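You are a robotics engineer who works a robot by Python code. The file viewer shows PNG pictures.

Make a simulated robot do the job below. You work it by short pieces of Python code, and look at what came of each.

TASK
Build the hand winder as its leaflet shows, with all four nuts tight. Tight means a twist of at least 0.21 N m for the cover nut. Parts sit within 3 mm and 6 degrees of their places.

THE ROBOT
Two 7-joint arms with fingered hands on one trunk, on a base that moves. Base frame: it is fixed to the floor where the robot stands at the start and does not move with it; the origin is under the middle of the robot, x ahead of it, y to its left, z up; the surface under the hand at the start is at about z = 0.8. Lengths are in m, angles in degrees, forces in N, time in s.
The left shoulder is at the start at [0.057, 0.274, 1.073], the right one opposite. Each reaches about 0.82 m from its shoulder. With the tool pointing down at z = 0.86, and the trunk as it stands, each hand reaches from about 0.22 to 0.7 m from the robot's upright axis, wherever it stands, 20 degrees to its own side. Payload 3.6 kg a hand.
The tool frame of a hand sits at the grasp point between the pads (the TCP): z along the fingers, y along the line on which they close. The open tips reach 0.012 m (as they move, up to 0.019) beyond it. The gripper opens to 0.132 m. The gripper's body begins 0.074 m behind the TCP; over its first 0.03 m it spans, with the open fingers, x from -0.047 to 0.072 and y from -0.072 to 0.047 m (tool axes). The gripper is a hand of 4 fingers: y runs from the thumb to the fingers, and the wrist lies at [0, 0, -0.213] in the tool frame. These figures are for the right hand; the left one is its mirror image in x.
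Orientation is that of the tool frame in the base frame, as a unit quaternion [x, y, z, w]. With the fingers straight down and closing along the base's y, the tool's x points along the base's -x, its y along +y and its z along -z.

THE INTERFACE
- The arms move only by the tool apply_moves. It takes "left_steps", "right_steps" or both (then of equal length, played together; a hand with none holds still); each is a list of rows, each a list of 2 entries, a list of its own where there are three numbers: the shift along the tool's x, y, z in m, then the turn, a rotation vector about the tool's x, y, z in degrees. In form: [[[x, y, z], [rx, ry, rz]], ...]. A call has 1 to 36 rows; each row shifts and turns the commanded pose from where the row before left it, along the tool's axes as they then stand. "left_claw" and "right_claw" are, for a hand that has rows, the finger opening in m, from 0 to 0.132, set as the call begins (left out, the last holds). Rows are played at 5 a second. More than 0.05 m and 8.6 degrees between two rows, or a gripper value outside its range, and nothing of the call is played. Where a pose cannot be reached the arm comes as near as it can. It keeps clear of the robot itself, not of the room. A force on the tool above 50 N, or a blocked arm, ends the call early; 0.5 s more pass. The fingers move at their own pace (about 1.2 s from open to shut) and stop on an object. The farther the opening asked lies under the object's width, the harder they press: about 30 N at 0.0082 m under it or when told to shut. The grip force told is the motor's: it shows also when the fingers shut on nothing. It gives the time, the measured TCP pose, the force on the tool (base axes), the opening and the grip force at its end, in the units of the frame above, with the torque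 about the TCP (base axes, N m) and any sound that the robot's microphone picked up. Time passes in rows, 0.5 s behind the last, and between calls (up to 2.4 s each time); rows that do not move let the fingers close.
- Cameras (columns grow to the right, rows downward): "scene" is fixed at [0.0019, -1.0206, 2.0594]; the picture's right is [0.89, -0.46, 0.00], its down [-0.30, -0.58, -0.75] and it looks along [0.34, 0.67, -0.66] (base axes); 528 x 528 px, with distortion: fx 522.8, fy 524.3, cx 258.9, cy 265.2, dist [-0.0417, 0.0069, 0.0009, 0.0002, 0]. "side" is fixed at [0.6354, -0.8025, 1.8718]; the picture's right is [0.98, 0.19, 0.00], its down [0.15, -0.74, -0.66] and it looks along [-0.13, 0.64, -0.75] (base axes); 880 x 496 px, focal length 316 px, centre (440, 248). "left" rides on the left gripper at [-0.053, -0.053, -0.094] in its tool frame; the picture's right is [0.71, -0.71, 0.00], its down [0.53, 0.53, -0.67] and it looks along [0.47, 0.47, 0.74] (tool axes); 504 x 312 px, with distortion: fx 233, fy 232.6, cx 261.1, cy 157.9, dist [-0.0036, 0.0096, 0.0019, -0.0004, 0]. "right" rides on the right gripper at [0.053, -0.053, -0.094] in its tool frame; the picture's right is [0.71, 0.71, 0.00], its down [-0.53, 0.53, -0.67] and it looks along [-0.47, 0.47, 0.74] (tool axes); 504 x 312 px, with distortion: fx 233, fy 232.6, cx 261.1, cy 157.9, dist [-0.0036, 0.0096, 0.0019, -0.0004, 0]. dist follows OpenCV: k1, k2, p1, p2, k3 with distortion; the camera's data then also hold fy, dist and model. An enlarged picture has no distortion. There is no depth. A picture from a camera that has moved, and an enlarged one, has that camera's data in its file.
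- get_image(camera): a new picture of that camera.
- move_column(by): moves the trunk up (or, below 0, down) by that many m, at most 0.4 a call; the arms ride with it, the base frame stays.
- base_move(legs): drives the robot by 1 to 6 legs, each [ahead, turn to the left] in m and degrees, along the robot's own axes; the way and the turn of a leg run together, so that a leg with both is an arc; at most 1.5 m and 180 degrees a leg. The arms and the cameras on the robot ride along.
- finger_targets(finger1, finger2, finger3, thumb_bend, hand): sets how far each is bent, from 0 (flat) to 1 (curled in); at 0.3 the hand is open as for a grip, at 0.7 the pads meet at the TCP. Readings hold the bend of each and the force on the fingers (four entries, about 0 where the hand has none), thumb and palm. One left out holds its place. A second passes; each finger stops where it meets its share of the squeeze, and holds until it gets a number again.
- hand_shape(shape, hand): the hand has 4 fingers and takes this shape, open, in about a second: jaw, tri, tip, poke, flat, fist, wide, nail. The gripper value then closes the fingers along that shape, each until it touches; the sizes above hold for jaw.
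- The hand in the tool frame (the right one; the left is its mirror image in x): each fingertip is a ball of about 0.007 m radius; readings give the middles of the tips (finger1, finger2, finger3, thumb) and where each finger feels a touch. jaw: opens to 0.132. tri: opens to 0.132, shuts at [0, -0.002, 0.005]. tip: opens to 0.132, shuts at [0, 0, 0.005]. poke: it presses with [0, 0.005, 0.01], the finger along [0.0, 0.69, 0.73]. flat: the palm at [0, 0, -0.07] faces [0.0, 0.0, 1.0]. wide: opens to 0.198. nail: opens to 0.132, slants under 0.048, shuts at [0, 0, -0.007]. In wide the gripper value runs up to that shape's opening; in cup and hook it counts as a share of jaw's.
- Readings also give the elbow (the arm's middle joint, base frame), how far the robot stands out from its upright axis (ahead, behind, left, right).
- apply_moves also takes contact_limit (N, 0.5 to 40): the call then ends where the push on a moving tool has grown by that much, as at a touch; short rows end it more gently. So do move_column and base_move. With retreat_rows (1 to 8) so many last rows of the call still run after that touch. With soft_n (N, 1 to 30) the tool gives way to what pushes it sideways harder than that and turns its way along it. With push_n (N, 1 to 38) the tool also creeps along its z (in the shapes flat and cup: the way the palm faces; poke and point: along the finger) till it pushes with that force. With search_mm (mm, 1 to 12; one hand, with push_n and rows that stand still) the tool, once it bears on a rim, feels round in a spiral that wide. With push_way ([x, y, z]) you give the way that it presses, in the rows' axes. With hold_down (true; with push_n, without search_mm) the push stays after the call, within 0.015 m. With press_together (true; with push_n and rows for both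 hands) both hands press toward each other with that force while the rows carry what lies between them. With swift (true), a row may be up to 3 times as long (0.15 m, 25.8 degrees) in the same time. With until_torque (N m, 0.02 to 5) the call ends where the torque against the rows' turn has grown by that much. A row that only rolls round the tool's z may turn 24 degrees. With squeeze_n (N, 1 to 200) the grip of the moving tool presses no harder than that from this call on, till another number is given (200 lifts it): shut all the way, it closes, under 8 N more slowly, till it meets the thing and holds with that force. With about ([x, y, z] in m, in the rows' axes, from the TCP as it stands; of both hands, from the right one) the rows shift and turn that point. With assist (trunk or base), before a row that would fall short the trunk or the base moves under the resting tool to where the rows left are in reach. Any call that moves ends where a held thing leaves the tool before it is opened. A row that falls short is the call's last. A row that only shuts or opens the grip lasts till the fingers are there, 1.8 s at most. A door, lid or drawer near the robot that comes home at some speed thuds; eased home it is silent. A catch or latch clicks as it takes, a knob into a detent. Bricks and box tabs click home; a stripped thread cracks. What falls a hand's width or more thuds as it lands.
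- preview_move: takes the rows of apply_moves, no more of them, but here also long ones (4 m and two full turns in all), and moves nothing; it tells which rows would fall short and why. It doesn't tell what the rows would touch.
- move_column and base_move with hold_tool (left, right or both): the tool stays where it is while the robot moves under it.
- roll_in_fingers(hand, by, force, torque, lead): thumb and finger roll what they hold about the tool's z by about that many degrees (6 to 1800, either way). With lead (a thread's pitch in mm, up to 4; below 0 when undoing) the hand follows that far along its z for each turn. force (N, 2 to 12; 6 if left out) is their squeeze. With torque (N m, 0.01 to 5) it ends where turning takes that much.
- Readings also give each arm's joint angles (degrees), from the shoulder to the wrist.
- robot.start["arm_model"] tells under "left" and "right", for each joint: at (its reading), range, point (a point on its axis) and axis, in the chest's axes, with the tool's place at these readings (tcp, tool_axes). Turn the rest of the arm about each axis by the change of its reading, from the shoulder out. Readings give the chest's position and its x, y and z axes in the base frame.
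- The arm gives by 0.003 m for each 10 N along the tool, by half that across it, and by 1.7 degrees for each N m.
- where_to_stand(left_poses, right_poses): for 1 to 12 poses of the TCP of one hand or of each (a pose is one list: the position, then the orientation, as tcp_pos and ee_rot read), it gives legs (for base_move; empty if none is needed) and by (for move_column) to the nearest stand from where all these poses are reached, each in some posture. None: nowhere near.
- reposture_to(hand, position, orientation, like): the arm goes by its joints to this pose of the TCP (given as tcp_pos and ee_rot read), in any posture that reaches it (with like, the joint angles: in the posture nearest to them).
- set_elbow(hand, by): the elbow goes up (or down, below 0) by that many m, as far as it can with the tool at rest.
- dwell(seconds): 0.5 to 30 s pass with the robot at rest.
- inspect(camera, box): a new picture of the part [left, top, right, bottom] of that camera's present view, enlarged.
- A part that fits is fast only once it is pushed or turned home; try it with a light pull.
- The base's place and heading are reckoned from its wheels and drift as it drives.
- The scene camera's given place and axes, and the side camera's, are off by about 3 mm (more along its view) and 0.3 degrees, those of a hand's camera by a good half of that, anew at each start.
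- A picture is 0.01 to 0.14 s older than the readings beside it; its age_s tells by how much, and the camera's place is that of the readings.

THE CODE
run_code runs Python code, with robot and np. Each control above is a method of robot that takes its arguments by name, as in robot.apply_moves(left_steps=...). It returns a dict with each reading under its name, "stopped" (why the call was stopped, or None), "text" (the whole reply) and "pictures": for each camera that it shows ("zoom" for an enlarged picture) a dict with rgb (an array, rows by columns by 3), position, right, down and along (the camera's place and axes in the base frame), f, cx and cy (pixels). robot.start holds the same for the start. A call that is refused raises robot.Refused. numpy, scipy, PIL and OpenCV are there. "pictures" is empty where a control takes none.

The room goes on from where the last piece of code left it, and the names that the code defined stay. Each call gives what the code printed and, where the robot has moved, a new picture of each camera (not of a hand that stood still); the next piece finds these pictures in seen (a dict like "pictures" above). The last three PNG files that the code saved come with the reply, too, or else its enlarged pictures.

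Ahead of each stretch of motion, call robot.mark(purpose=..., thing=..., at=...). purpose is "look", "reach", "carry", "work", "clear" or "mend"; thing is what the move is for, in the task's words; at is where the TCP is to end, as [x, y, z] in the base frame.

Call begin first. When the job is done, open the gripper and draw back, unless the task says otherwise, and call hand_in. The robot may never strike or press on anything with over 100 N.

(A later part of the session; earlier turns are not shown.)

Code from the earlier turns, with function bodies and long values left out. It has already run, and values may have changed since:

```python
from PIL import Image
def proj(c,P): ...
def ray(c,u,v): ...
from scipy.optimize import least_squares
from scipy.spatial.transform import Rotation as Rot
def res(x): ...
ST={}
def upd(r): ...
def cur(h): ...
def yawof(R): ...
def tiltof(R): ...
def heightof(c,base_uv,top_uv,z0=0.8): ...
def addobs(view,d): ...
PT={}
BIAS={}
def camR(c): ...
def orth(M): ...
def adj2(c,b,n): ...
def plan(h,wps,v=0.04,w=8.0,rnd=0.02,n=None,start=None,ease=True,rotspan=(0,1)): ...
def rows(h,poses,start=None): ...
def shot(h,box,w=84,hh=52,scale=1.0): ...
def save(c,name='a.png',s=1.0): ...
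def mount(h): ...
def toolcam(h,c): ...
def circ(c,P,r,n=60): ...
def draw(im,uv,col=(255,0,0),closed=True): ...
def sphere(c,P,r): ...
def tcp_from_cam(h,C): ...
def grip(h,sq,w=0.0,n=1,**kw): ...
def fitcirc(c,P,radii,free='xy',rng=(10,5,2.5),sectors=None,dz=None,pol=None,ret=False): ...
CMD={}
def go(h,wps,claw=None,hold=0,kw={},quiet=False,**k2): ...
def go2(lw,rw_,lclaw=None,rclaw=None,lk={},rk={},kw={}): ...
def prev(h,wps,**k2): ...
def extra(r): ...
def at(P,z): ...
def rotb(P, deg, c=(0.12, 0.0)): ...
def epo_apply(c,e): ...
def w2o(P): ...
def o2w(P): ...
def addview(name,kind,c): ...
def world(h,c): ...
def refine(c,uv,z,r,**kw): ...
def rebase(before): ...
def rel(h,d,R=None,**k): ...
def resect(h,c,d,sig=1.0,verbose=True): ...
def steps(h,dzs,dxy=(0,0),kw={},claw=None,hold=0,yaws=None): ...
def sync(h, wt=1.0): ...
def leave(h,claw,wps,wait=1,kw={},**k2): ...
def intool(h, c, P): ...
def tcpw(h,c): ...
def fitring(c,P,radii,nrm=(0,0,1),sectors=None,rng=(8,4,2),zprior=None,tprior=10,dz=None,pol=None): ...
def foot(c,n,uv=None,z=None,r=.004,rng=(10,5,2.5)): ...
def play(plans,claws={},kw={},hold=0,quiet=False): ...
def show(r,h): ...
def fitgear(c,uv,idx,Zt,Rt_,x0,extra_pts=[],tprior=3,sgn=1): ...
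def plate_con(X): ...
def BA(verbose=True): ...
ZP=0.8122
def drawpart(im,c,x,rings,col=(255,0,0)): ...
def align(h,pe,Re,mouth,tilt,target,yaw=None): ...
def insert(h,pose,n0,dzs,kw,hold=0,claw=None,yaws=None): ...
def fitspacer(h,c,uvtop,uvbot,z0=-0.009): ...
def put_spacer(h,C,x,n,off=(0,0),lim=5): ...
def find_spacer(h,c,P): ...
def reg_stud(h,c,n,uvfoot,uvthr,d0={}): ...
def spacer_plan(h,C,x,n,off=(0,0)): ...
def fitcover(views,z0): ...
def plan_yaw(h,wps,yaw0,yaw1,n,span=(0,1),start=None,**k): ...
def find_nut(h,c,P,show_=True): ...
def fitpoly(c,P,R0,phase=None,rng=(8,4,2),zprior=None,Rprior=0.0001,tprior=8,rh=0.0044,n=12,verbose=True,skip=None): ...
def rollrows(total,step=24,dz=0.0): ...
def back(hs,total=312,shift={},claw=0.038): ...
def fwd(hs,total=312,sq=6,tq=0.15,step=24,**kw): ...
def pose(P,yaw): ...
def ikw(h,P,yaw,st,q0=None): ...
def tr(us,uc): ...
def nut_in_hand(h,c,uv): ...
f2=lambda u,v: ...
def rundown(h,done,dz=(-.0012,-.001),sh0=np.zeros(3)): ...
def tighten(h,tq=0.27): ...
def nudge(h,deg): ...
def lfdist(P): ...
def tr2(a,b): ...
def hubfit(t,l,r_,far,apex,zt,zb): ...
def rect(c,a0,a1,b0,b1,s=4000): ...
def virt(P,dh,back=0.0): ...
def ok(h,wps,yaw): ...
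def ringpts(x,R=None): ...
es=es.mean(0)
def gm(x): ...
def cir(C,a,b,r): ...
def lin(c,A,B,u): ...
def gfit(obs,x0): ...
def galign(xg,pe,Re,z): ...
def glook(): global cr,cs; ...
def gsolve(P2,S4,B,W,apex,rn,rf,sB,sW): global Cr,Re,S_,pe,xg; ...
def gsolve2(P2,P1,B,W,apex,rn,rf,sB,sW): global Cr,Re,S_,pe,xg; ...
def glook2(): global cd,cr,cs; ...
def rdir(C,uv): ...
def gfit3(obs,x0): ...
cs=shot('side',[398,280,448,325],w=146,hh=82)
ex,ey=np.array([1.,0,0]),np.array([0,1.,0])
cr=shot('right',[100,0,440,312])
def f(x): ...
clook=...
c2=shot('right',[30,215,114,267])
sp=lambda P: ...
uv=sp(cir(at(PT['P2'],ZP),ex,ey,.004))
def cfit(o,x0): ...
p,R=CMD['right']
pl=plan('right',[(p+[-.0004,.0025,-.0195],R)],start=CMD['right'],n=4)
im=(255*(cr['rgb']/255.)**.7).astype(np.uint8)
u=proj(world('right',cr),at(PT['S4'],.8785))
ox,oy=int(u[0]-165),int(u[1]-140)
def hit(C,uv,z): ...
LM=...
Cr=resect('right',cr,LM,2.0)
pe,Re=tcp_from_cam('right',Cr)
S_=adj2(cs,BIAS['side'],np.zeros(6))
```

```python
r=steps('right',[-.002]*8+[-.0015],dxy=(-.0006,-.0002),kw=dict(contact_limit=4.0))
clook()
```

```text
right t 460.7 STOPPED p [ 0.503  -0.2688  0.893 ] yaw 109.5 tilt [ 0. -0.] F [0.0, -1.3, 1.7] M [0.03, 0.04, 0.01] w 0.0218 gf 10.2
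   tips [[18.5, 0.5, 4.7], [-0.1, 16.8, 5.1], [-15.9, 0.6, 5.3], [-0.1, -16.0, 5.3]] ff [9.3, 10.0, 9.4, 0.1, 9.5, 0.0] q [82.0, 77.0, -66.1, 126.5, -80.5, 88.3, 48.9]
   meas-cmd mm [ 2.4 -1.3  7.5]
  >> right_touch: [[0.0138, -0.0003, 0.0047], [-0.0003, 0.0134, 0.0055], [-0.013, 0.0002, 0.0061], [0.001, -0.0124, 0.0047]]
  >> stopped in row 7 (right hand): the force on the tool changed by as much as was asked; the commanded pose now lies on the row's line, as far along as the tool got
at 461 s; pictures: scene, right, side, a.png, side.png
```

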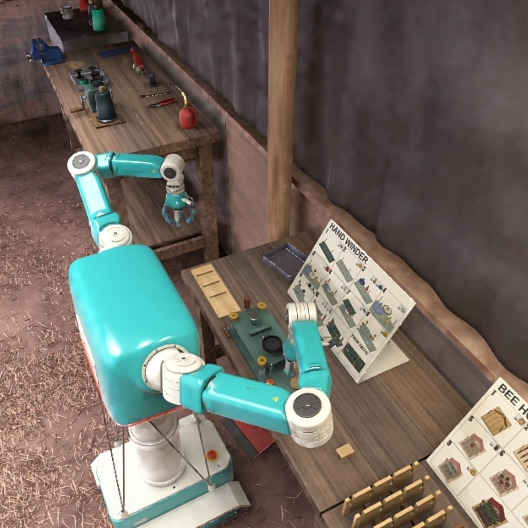

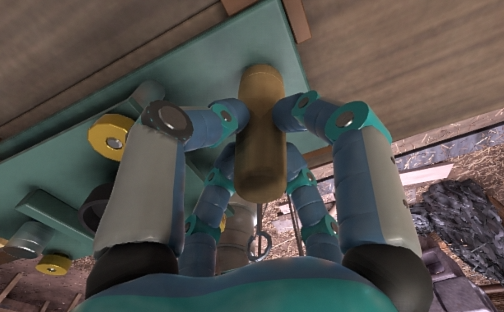

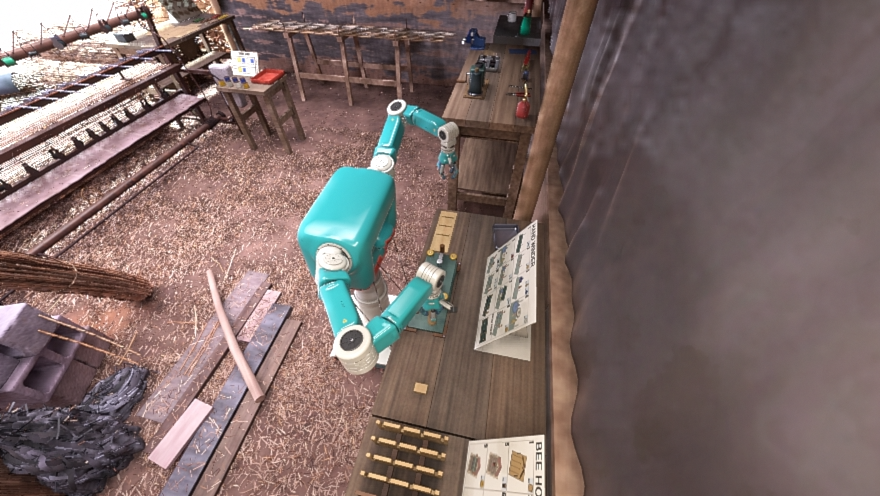

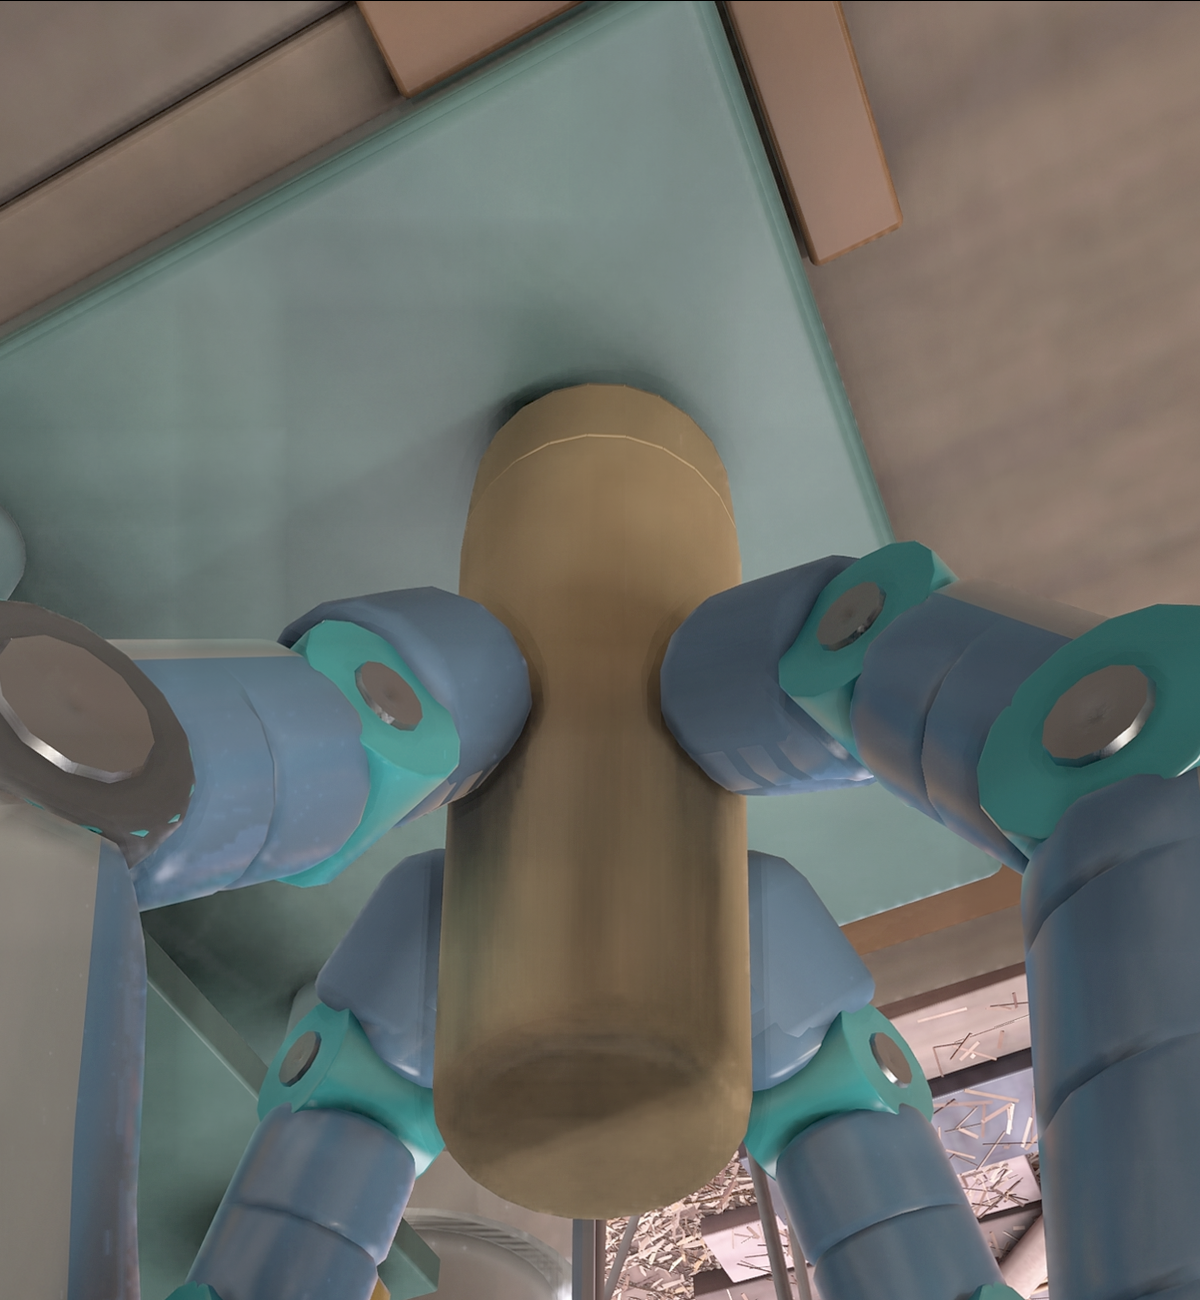

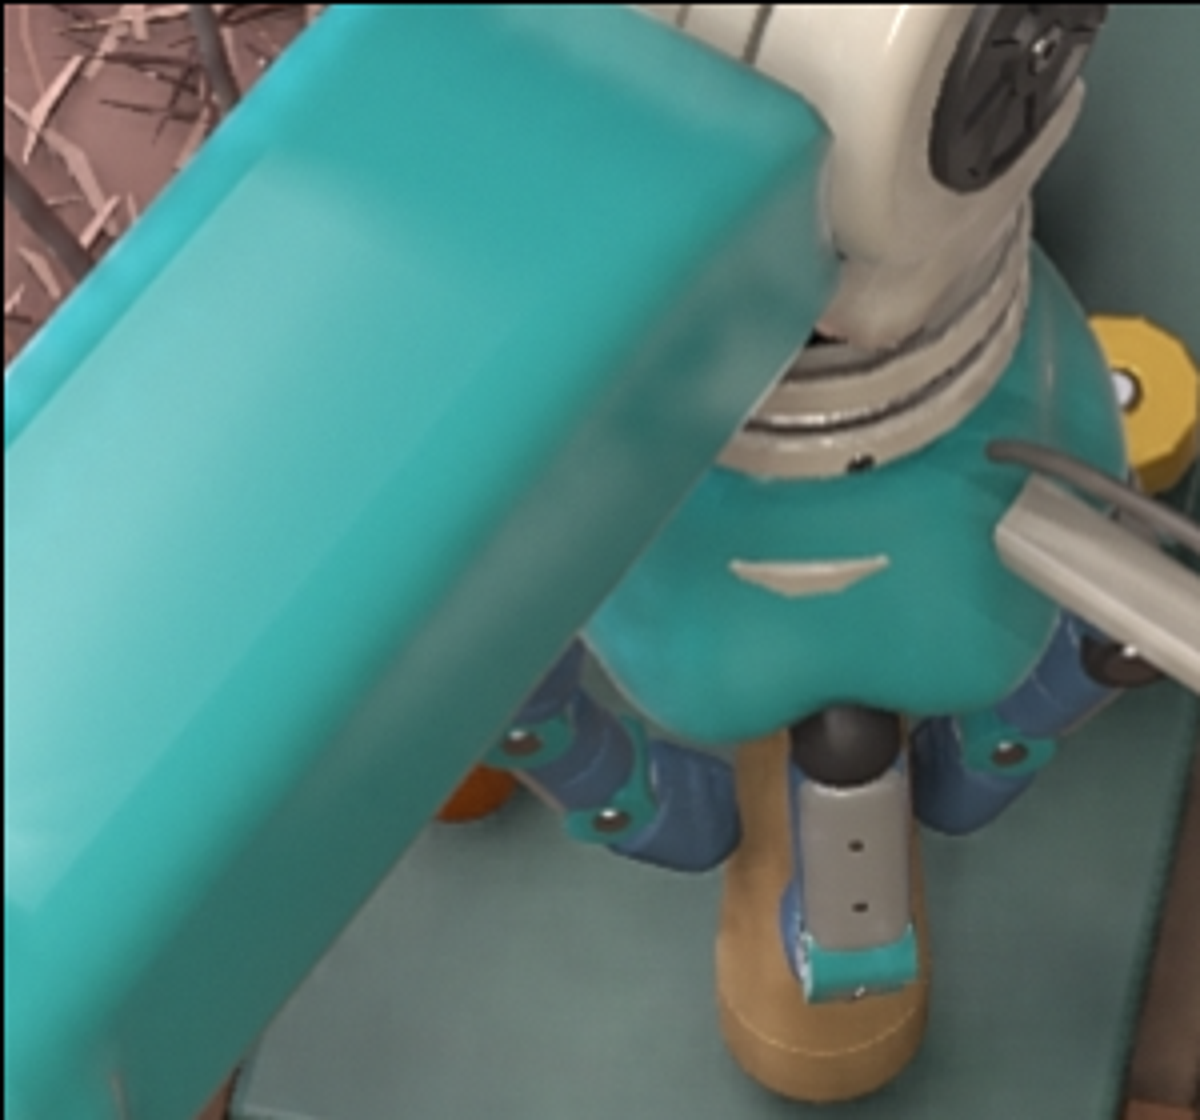

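```python
ks=list(LM.keys())
LM2={ks[0]:np.array([1006,97]),ks[1]:np.array([1418,264]),ks[2]:np.array([1502,225])}
im=(255*(cr['rgb']/255.)**.7).astype(np.uint8)
u=proj(world('right',cr),at(PT['S4'],.8785));ox,oy=int(u[0]-165),int(u[1]-140);print(u,ox,oy)
Image.fromarray(im[oy:oy+300,ox:ox+300]).resize((900,900),Image.BICUBIC).save('c.png')
Cr=resect('right',cr,LM2,2.0);pe,Re=tcp_from_cam('right',Cr);print(pe,yawof(Re),tiltof(Re));print('S4 pred',(proj(Cr,at(PT['S4'],.8785))-[ox,oy])*3)
S_=adj2(cs,BIAS['side'],np.zeros(6))
xk=cfit(dict(apex=383,seam=434.5,sx=1201,tl=1033,tr=1352,tb=1218,Sx=823,Sb=1056,Bb=1103),np.r_[pe-[0,0,.0713],0,0])
print(CMD['right'][0])
```

```text
[332.2538 837.1328] 167 697
resect [ 1.  -1.  -1.4] [-0.07 -0.1   0.04] res [ 1.3  0.4 -0.7 -0.6 -0.4 -0.5]
[ 0.5015 -0.2685  0.8914] 109.64447507228877 [0.1204 0.002 ]
S4 pred [475.1983 486.588 ]
res [ 1.3 -1.7 -0.3  0.2 -0.2  0.3 -0.8  0.5  0.1]
mouth [ 0.5006 -0.2692  0.8214] -pin [ 0.  -0.4 -4.1] rotvec deg [-0.23  0.92] in tool [0.0004 0.0012 0.07  ]
[ 0.503  -0.2688  0.893 ]
at 461 s; pictures: c.png
```

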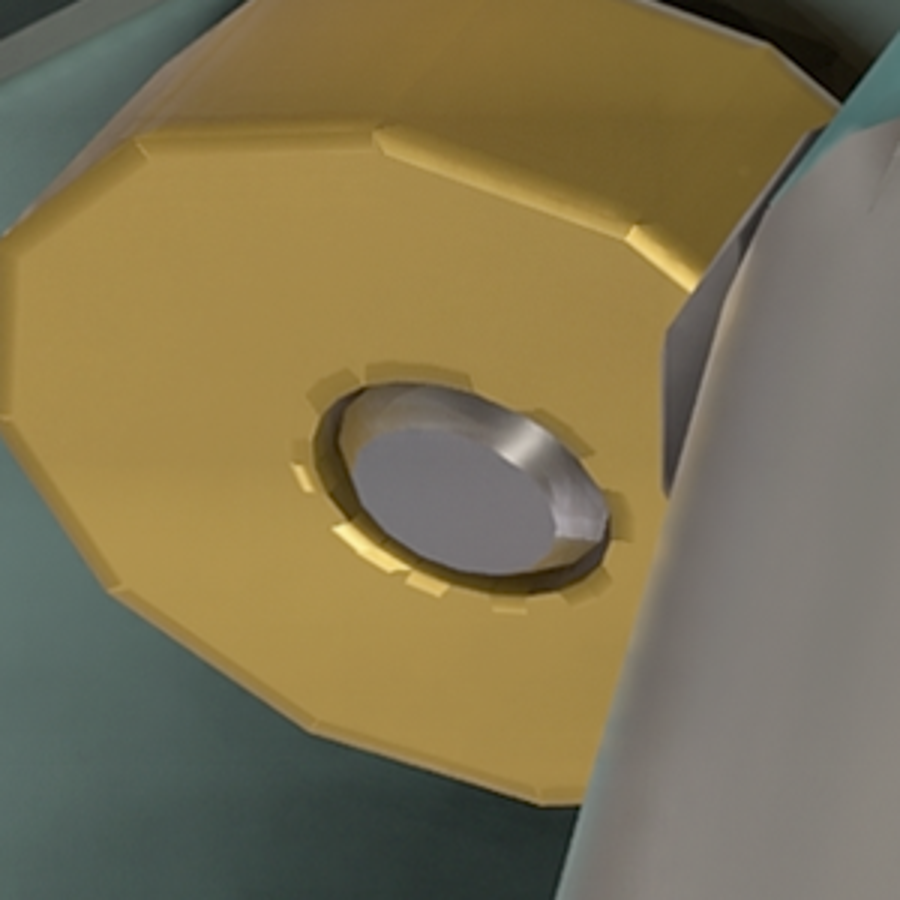

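```python
robot.mark(purpose='work',thing='wooden cone',at=[0.5006,-0.2688,0.882])
r=steps('right',[-.0005]+[-.0015]*6+[-.001]*3,dxy=(-.001,-.0002),kw=dict(contact_limit=8.0))
clook()
```

```text
right t 463.0 STOPPED p [ 0.5017 -0.2692  0.8859] yaw 109.8 tilt [ 0.25 -0.04] F [0.9, 0.3, 2.8] M [0.02, -0.01, 0.0] w 0.0218 gf 10.1
   tips [[18.5, 0.5, 4.7], [-0.1, 16.8, 5.1], [-15.9, 0.6, 5.3], [-0.1, -16.0, 5.3]] ff [9.5, 9.5, 9.9, 0.0, 10.4, 0.1] q [81.3, 77.0, -66.2, 127.1, -81.5, 87.8, 49.3]
   meas-cmd mm [-0.3 -0.2  5.4]
  >> right_touch: [[0.0151, 0.0, 0.0057], [-0.0003, 0.0129, 0.0052], [-0.0116, 0.0008, 0.0048], [0.0002, -0.0132, 0.0052]]
  >> stopped in row 9 (right hand): the force on the tool changed by as much as was asked; the commanded pose now lies on the row's line, as far along as the tool got
at 463 s; pictures: scene, right, side, a.png, side.png
```

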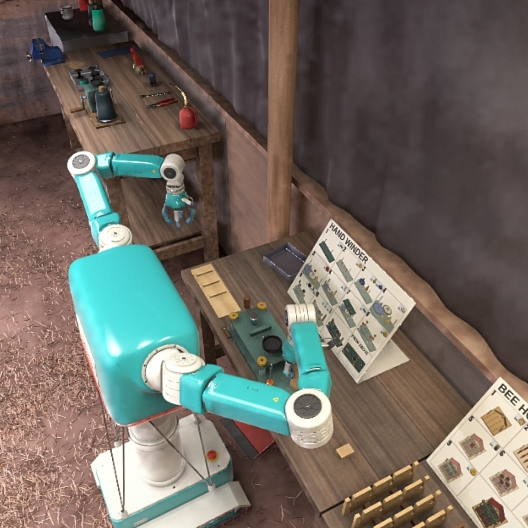

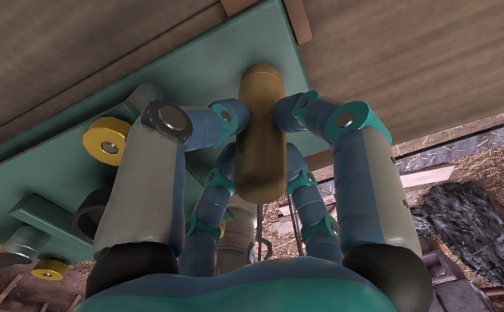

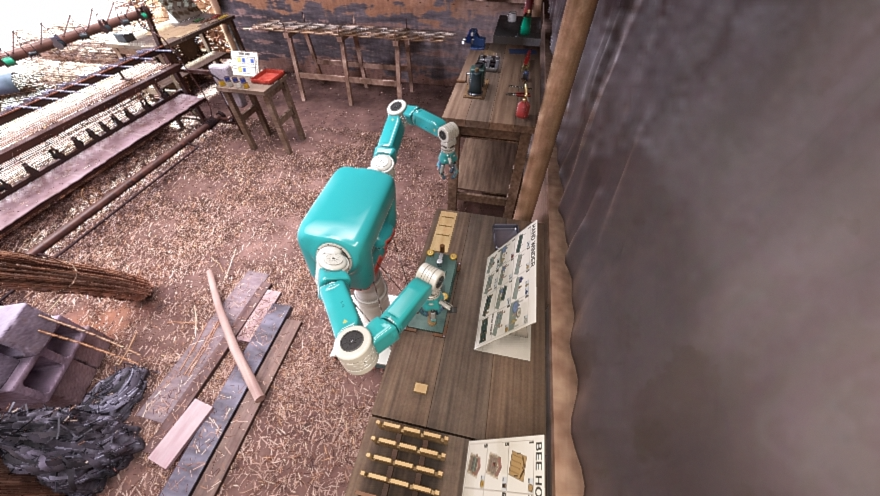

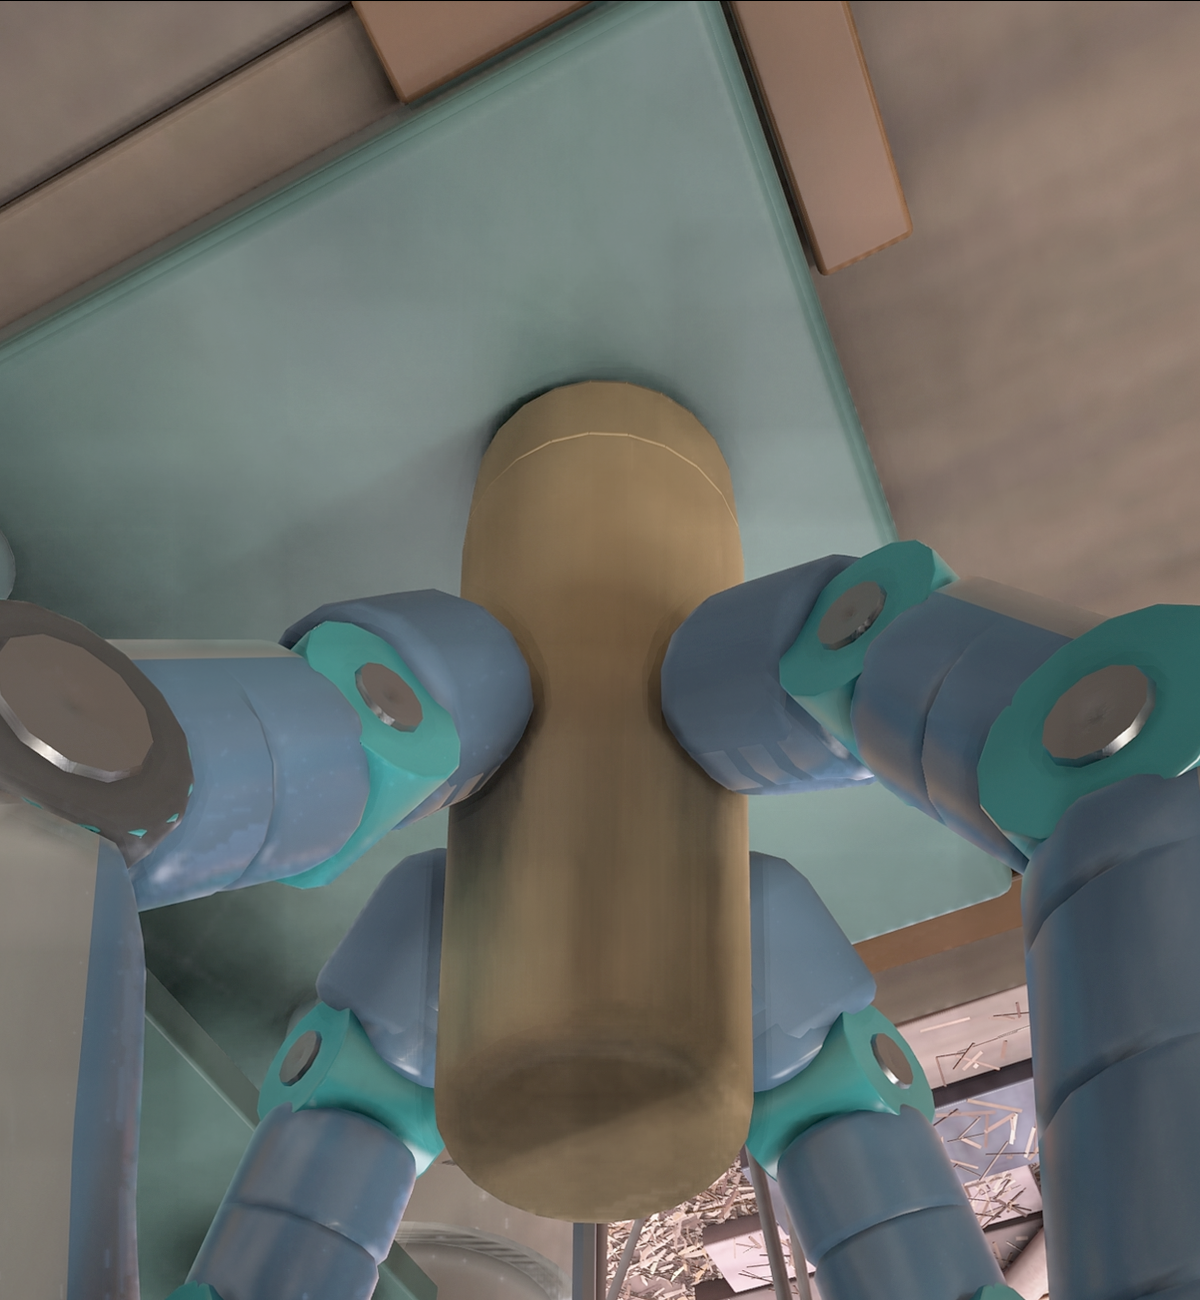

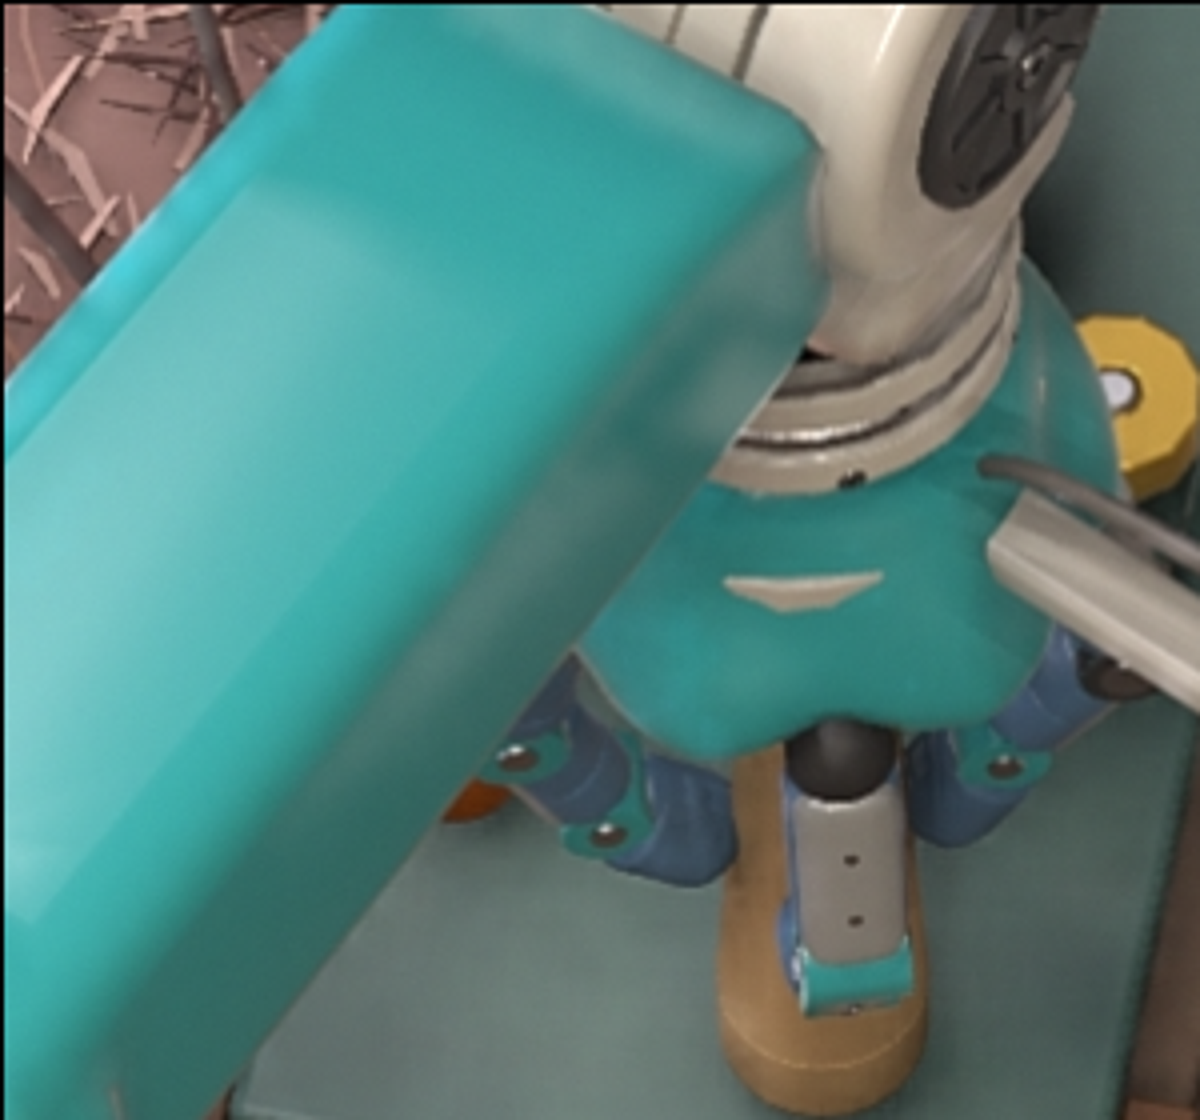

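```python
LM2={ks[0]:np.array([1004,102]),ks[1]:np.array([1425,274]),ks[2]:np.array([1512,235])}
im=(255*(cr['rgb']/255.)**.7).astype(np.uint8)
u=proj(world('right',cr),at(PT['S4'],.8785));ox,oy=int(u[0]-165),int(u[1]-140);print(u,ox,oy)
Image.fromarray(im[oy:oy+300,ox:ox+300]).resize((900,900),Image.BICUBIC).save('c.png')
Cr=resect('right',cr,LM2,2.0);pe,Re=tcp_from_cam('right',Cr);print(pe,yawof(Re),tiltof(Re));print('S4 pred',(proj(Cr,at(PT['S4'],.8785))-[ox,oy])*3)
S_=adj2(cs,BIAS['side'],np.zeros(6))
xk=cfit(dict(apex=380.5,seam=432.5,sx=1203,tl=1035,tr=1353.5,tb=1223,Sx=823,Sb=1067,Bb=1115),np.r_[pe-[0,0,.0713],0,0])
```

```text
[298.7926 868.1188] 133 728
resect [ 0.9 -0.6 -1.1] [-0.04 -0.08  0.04] res [ 0.9  0.5 -0.4 -0.5 -0.4 -0.6]
[ 0.5008 -0.2682  0.886 ] 109.76584235311971 [0.4053 0.0063]
S4 pred [484.9873 475.093 ]
res [ 1.3 -1.2 -1.  -0.2  0.2  0.4 -1.   2.2  1.5]
mouth [ 0.5006 -0.2692  0.8163] -pin [ 0.  -0.5 -9.2] rotvec deg [-0.42  0.26] in tool [0.0008 0.001  0.0697]
at 463 s; pictures: c.png
```

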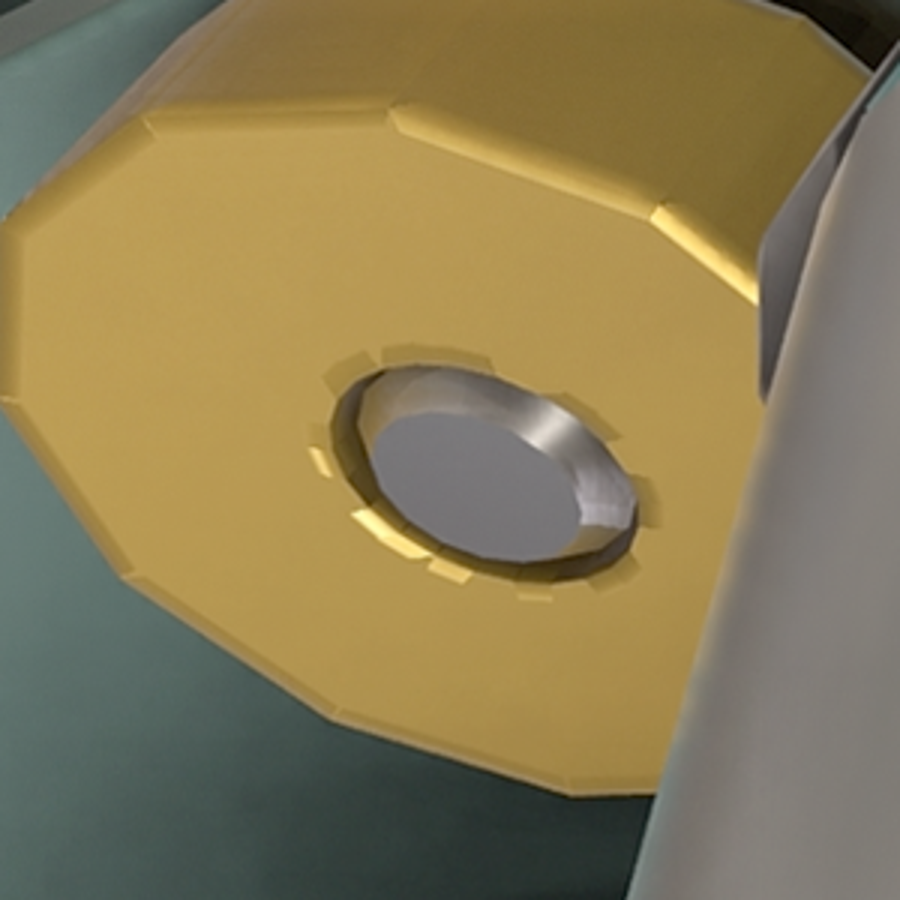

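```python
r=steps('right',[-.0015]*3+[-.001]*6,kw=dict(contact_limit=16.0))
clook()
```

```text
right t 465.3  p [ 0.5007 -0.2687  0.8821] yaw 109.6 tilt [0.73 0.04] F [-0.7, -2.3, 14.8] M [-0.01, 0.02, 0.0] w 0.0224 gf 10.0
   tips [[18.4, 0.2, 4.2], [-0.1, 16.8, 5.1], [-15.9, 0.6, 5.3], [-0.1, -16.0, 5.3]] ff [11.6, 11.7, 10.5, 0.0, 12.0, 0.0] q [80.6, 76.8, -66.4, 127.3, -82.7, 87.2, 49.5]
   meas-cmd mm [-1.   0.5  6.7]
  >> right_touch: [[0.014, 0.0, 0.0053], [-0.0005, 0.0127, 0.0055], [-0.0127, -0.0001, 0.0043], [-0.0008, -0.0135, 0.0053]]
  >> heard: snap
at 465 s; pictures: scene, right, side, a.png, side.png
```

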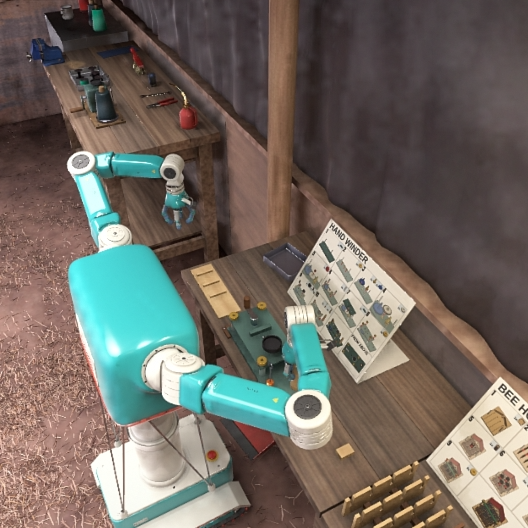

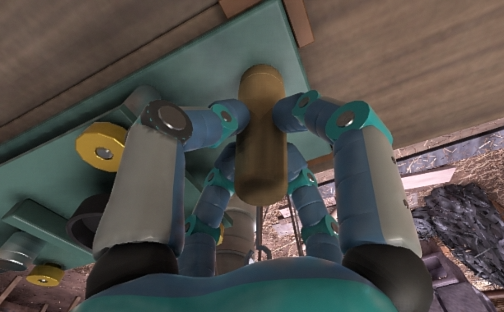

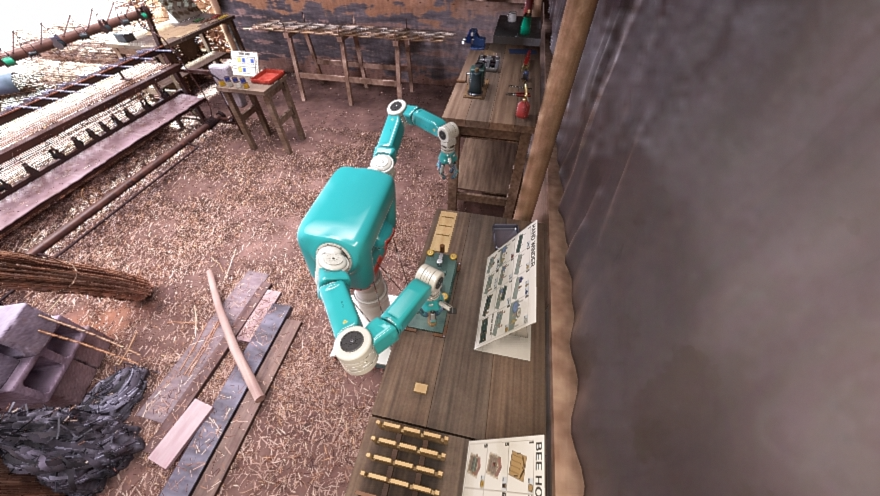

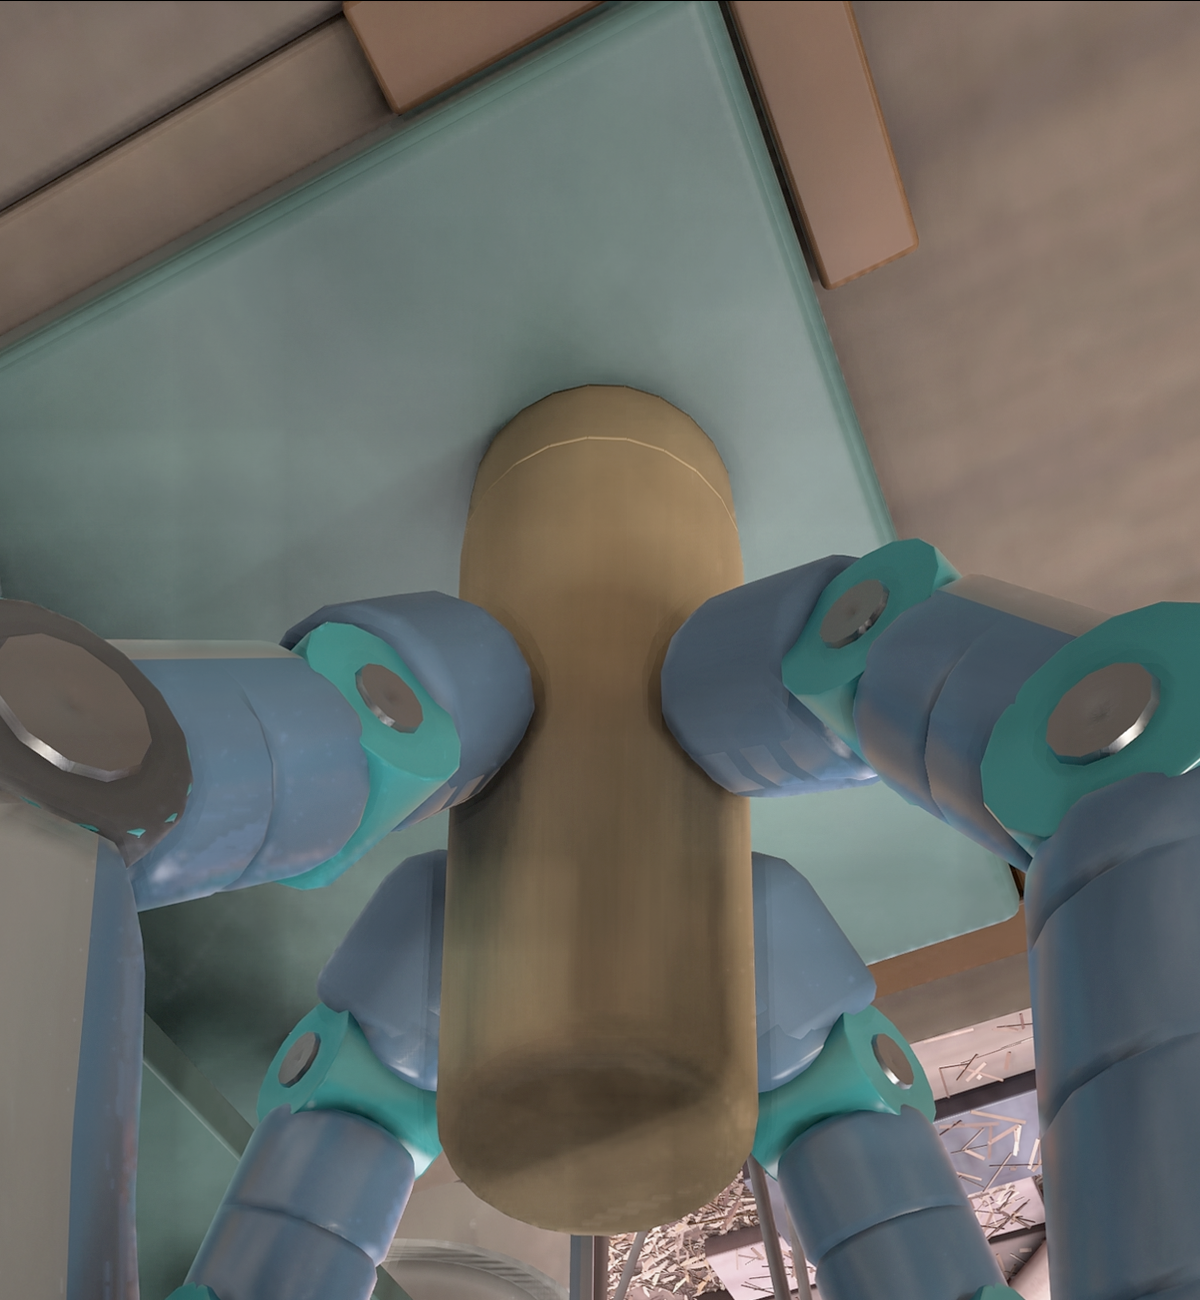

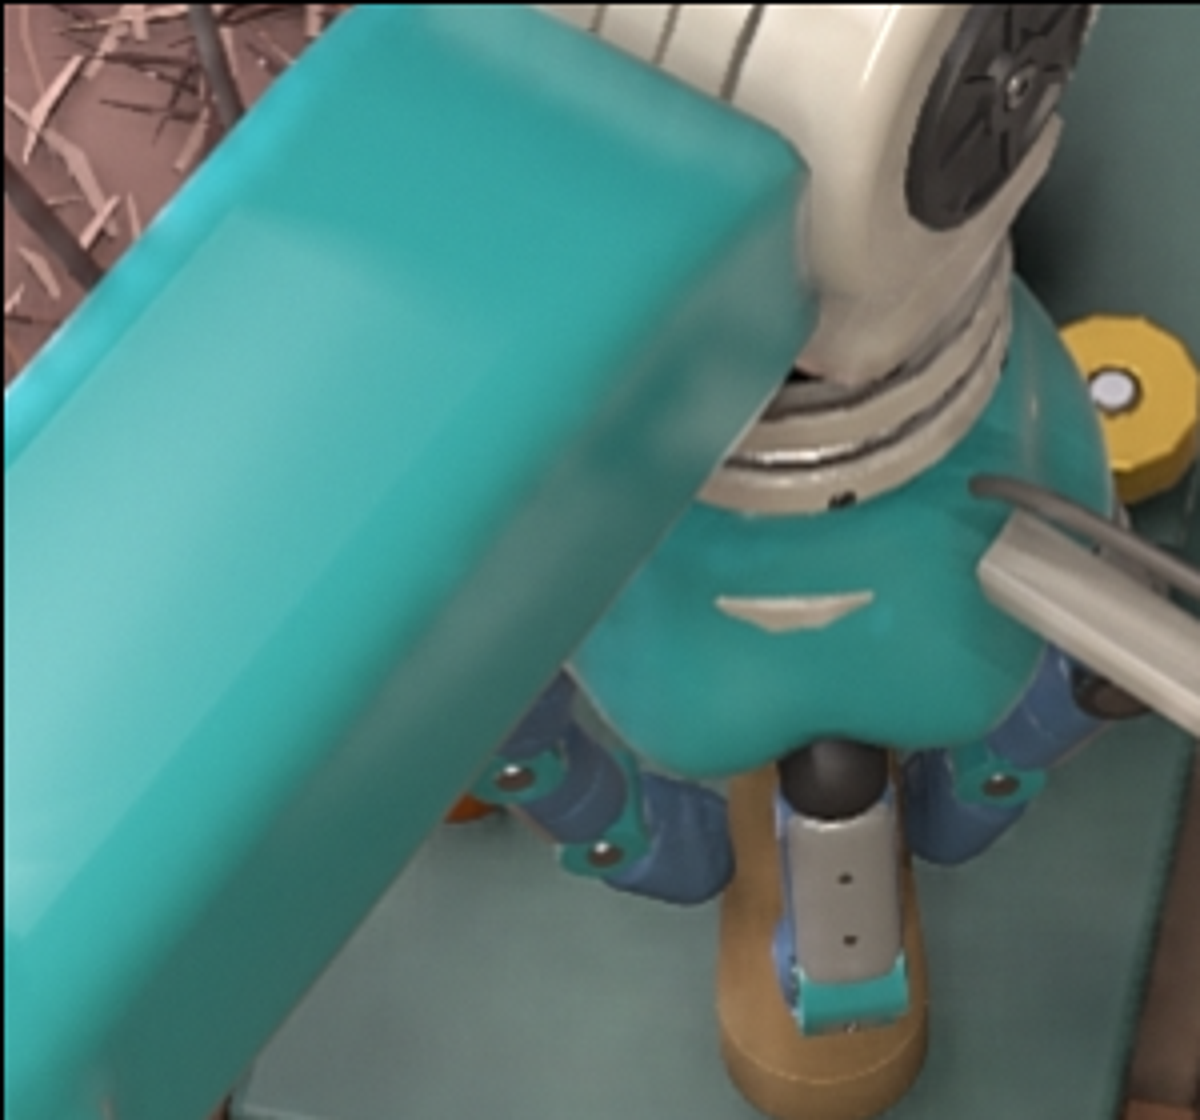

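```python
robot.mark(purpose='clear',thing='wooden cone',at=[0.44,-0.42,0.99])
r=steps('right',[.004,.001,.001],claw=0.046)
p,R=CMD['right']
pl=plan('right',[(p[0],p[1],.975),((.44,-.42,.995),R)],start=CMD['right'],rnd=.03)
t=robot.preview_move(right_steps=rows('right',pl,CMD['right']))['text'];print(t.split('\n')[0])
if ST['right_width']>.04 and t.startswith('every'):
    r=play({'right':pl},{},{})
cs=shot('side',[395,235,480,340],w=146,hh=82);print(cs['rgb'].shape);a_=cs['rgb'][:640,:520];Image.fromarray(a_).resize((a_.shape[1]*2,a_.shape[0]*2),Image.BICUBIC).save('side.png')
c3=shot('scene',[215,280,330,420],w=88,hh=88);print(c3['rgb'].shape);Image.fromarray(c3['rgb']).save('scene.png')
```

```text
right t 466.4  p [ 0.5007 -0.2688  0.882 ] yaw 109.8 tilt [0.23 0.12] F [-0.3, 0.1, -0.2] M [0.0, -0.01, 0.01] w 0.0456 gf 0.0
   tips [[29.2, 0.2, 5.4], [0.3, 29.2, 5.3], [-28.6, -0.6, 4.9], [-0.6, -28.4, 4.8]] ff [0.0, 0.1, 0.1, 0.0, 0.1, 0.0] q [80.6, 76.8, -66.4, 127.2, -82.3, 87.4, 49.4]
   meas-cmd mm [-1.   0.4  0.6]
every row is in reach
right t 468.6  p [ 0.436  -0.4201  0.9944] yaw 109.7 tilt [0.29 0.22] F [-0.2, -0.6, -0.5] M [0.0, -0.04, 0.01] w 0.0466 gf 0.1
   tips [[29.5, -0.1, 4.6], [0.0, 30.1, 5.6], [-29.9, -0.2, 5.3], [0.4, -29.4, 4.6]] ff [0.2, 0.0, 0.1, 0.0, 0.0, 0.0] q [80.2, 112.2, -55.7, 125.8, -62.7, 95.1, 18.0]
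   meas-cmd mm [-4.  -0.1 -0.6]
(634, 879, 3)
(840, 691, 3)
at 469 s; pictures: scene, right, side, side.png, scene.png
```

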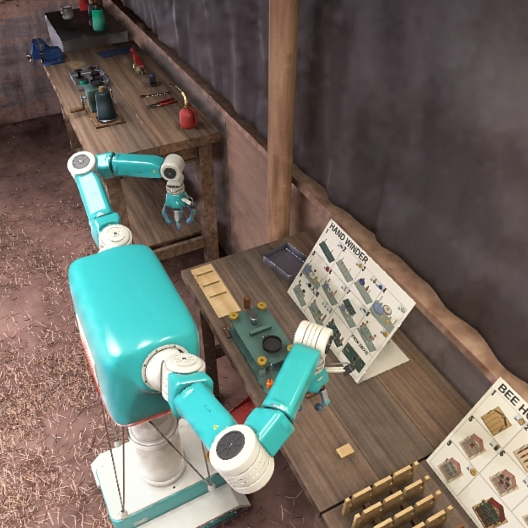

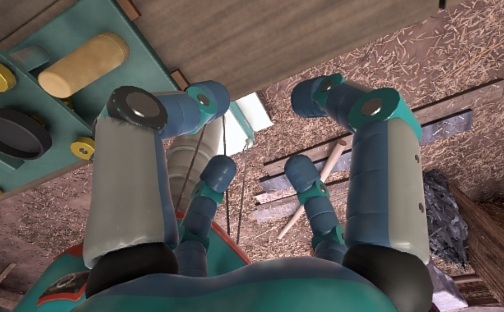

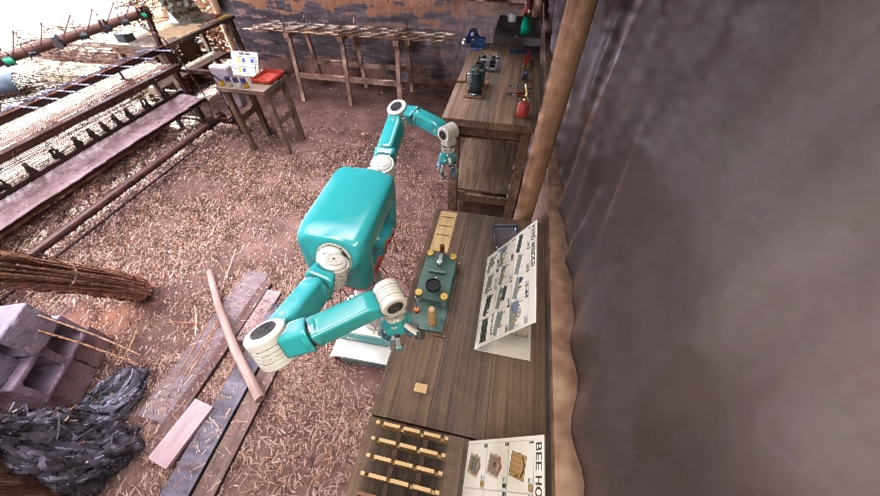

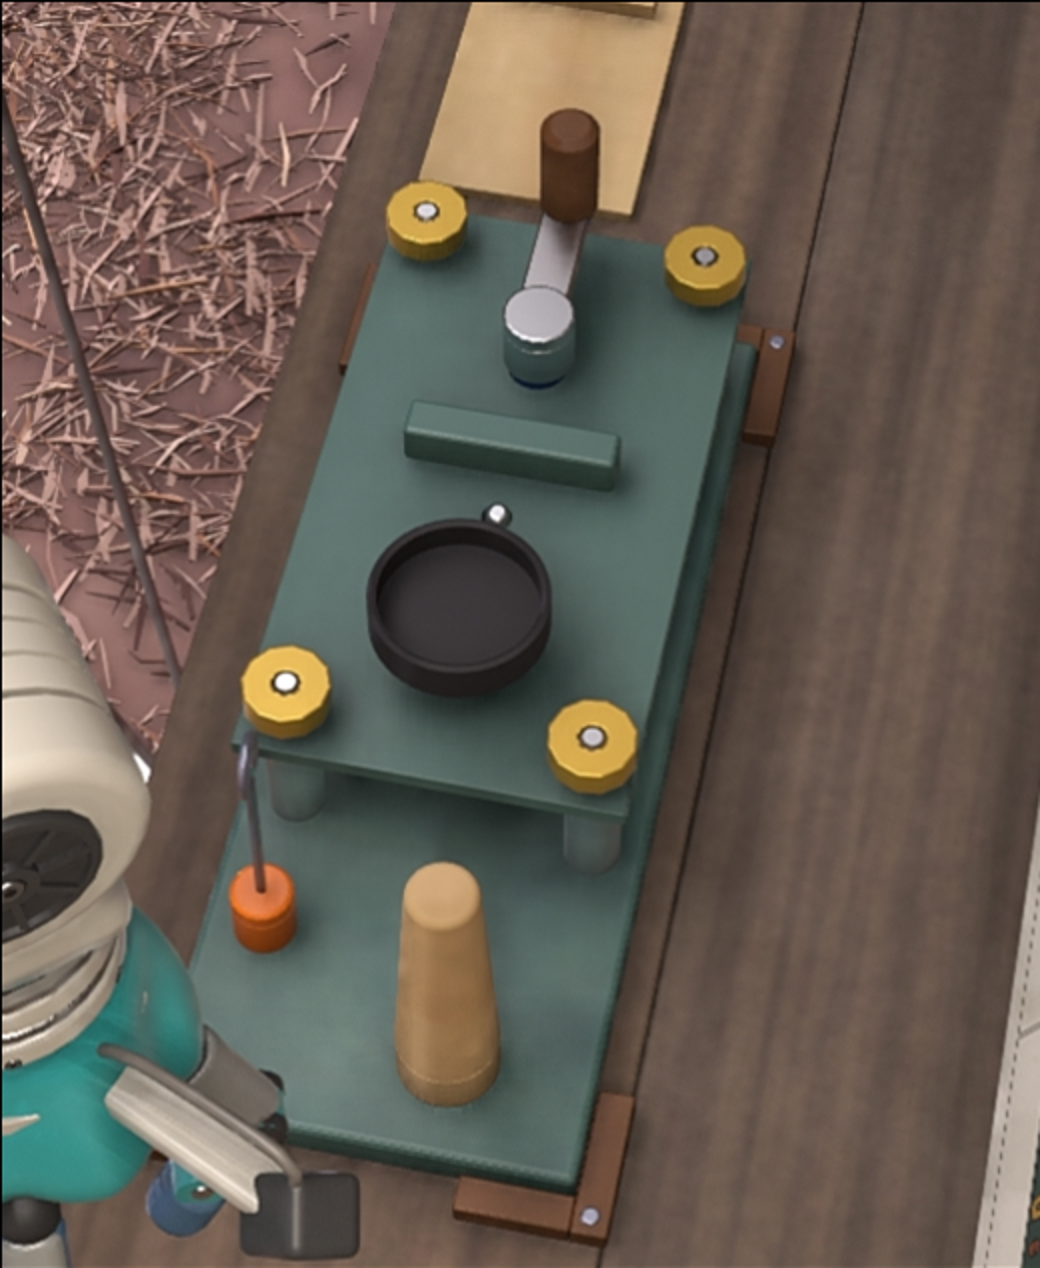

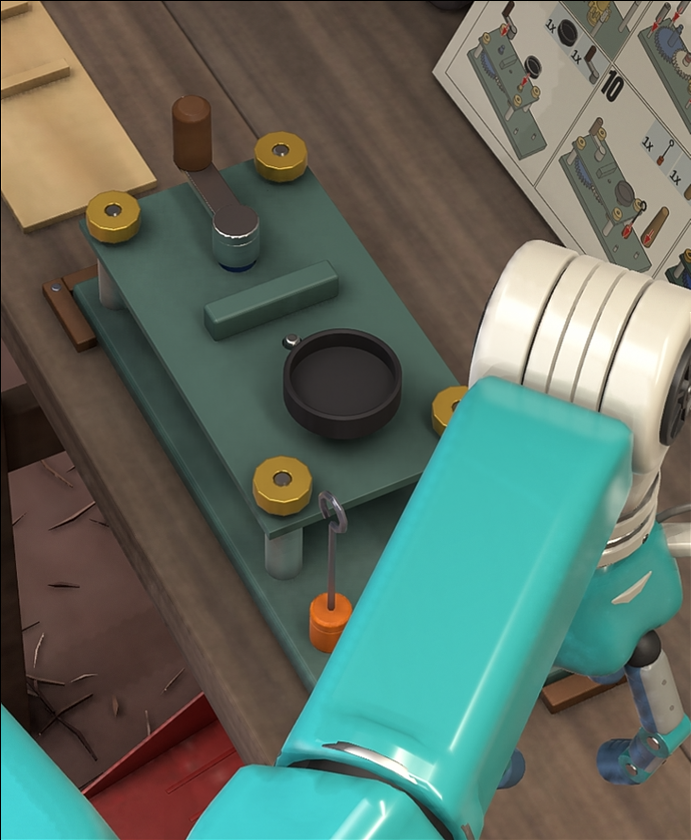

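```python
now=robot.get_image(camera='side')['pictures']['side']['rgb'];st=robot.start['pictures']['side']['rgb']
A=np.hstack([st[190:496,330:600],now[190:496,330:600]]);Image.fromarray(A).resize((A.shape[1]*2+270,A.shape[0]*2+153),Image.BICUBIC).save('a.png')
now2=robot.get_image(camera='scene')['pictures']['scene']['rgb'];st2=robot.start['pictures']['scene']['rgb']
Image.fromarray(np.hstack([st2,now2])).save('b.png')
c4=shot('scene',[285,215,420,385],w=88,hh=88);Image.fromarray(c4['rgb']).save('c.png')
print(Image.open('leaf.png').size)
```

```text
(1322, 1320)
at 469 s; pictures: a.png, b.png, c.png
```

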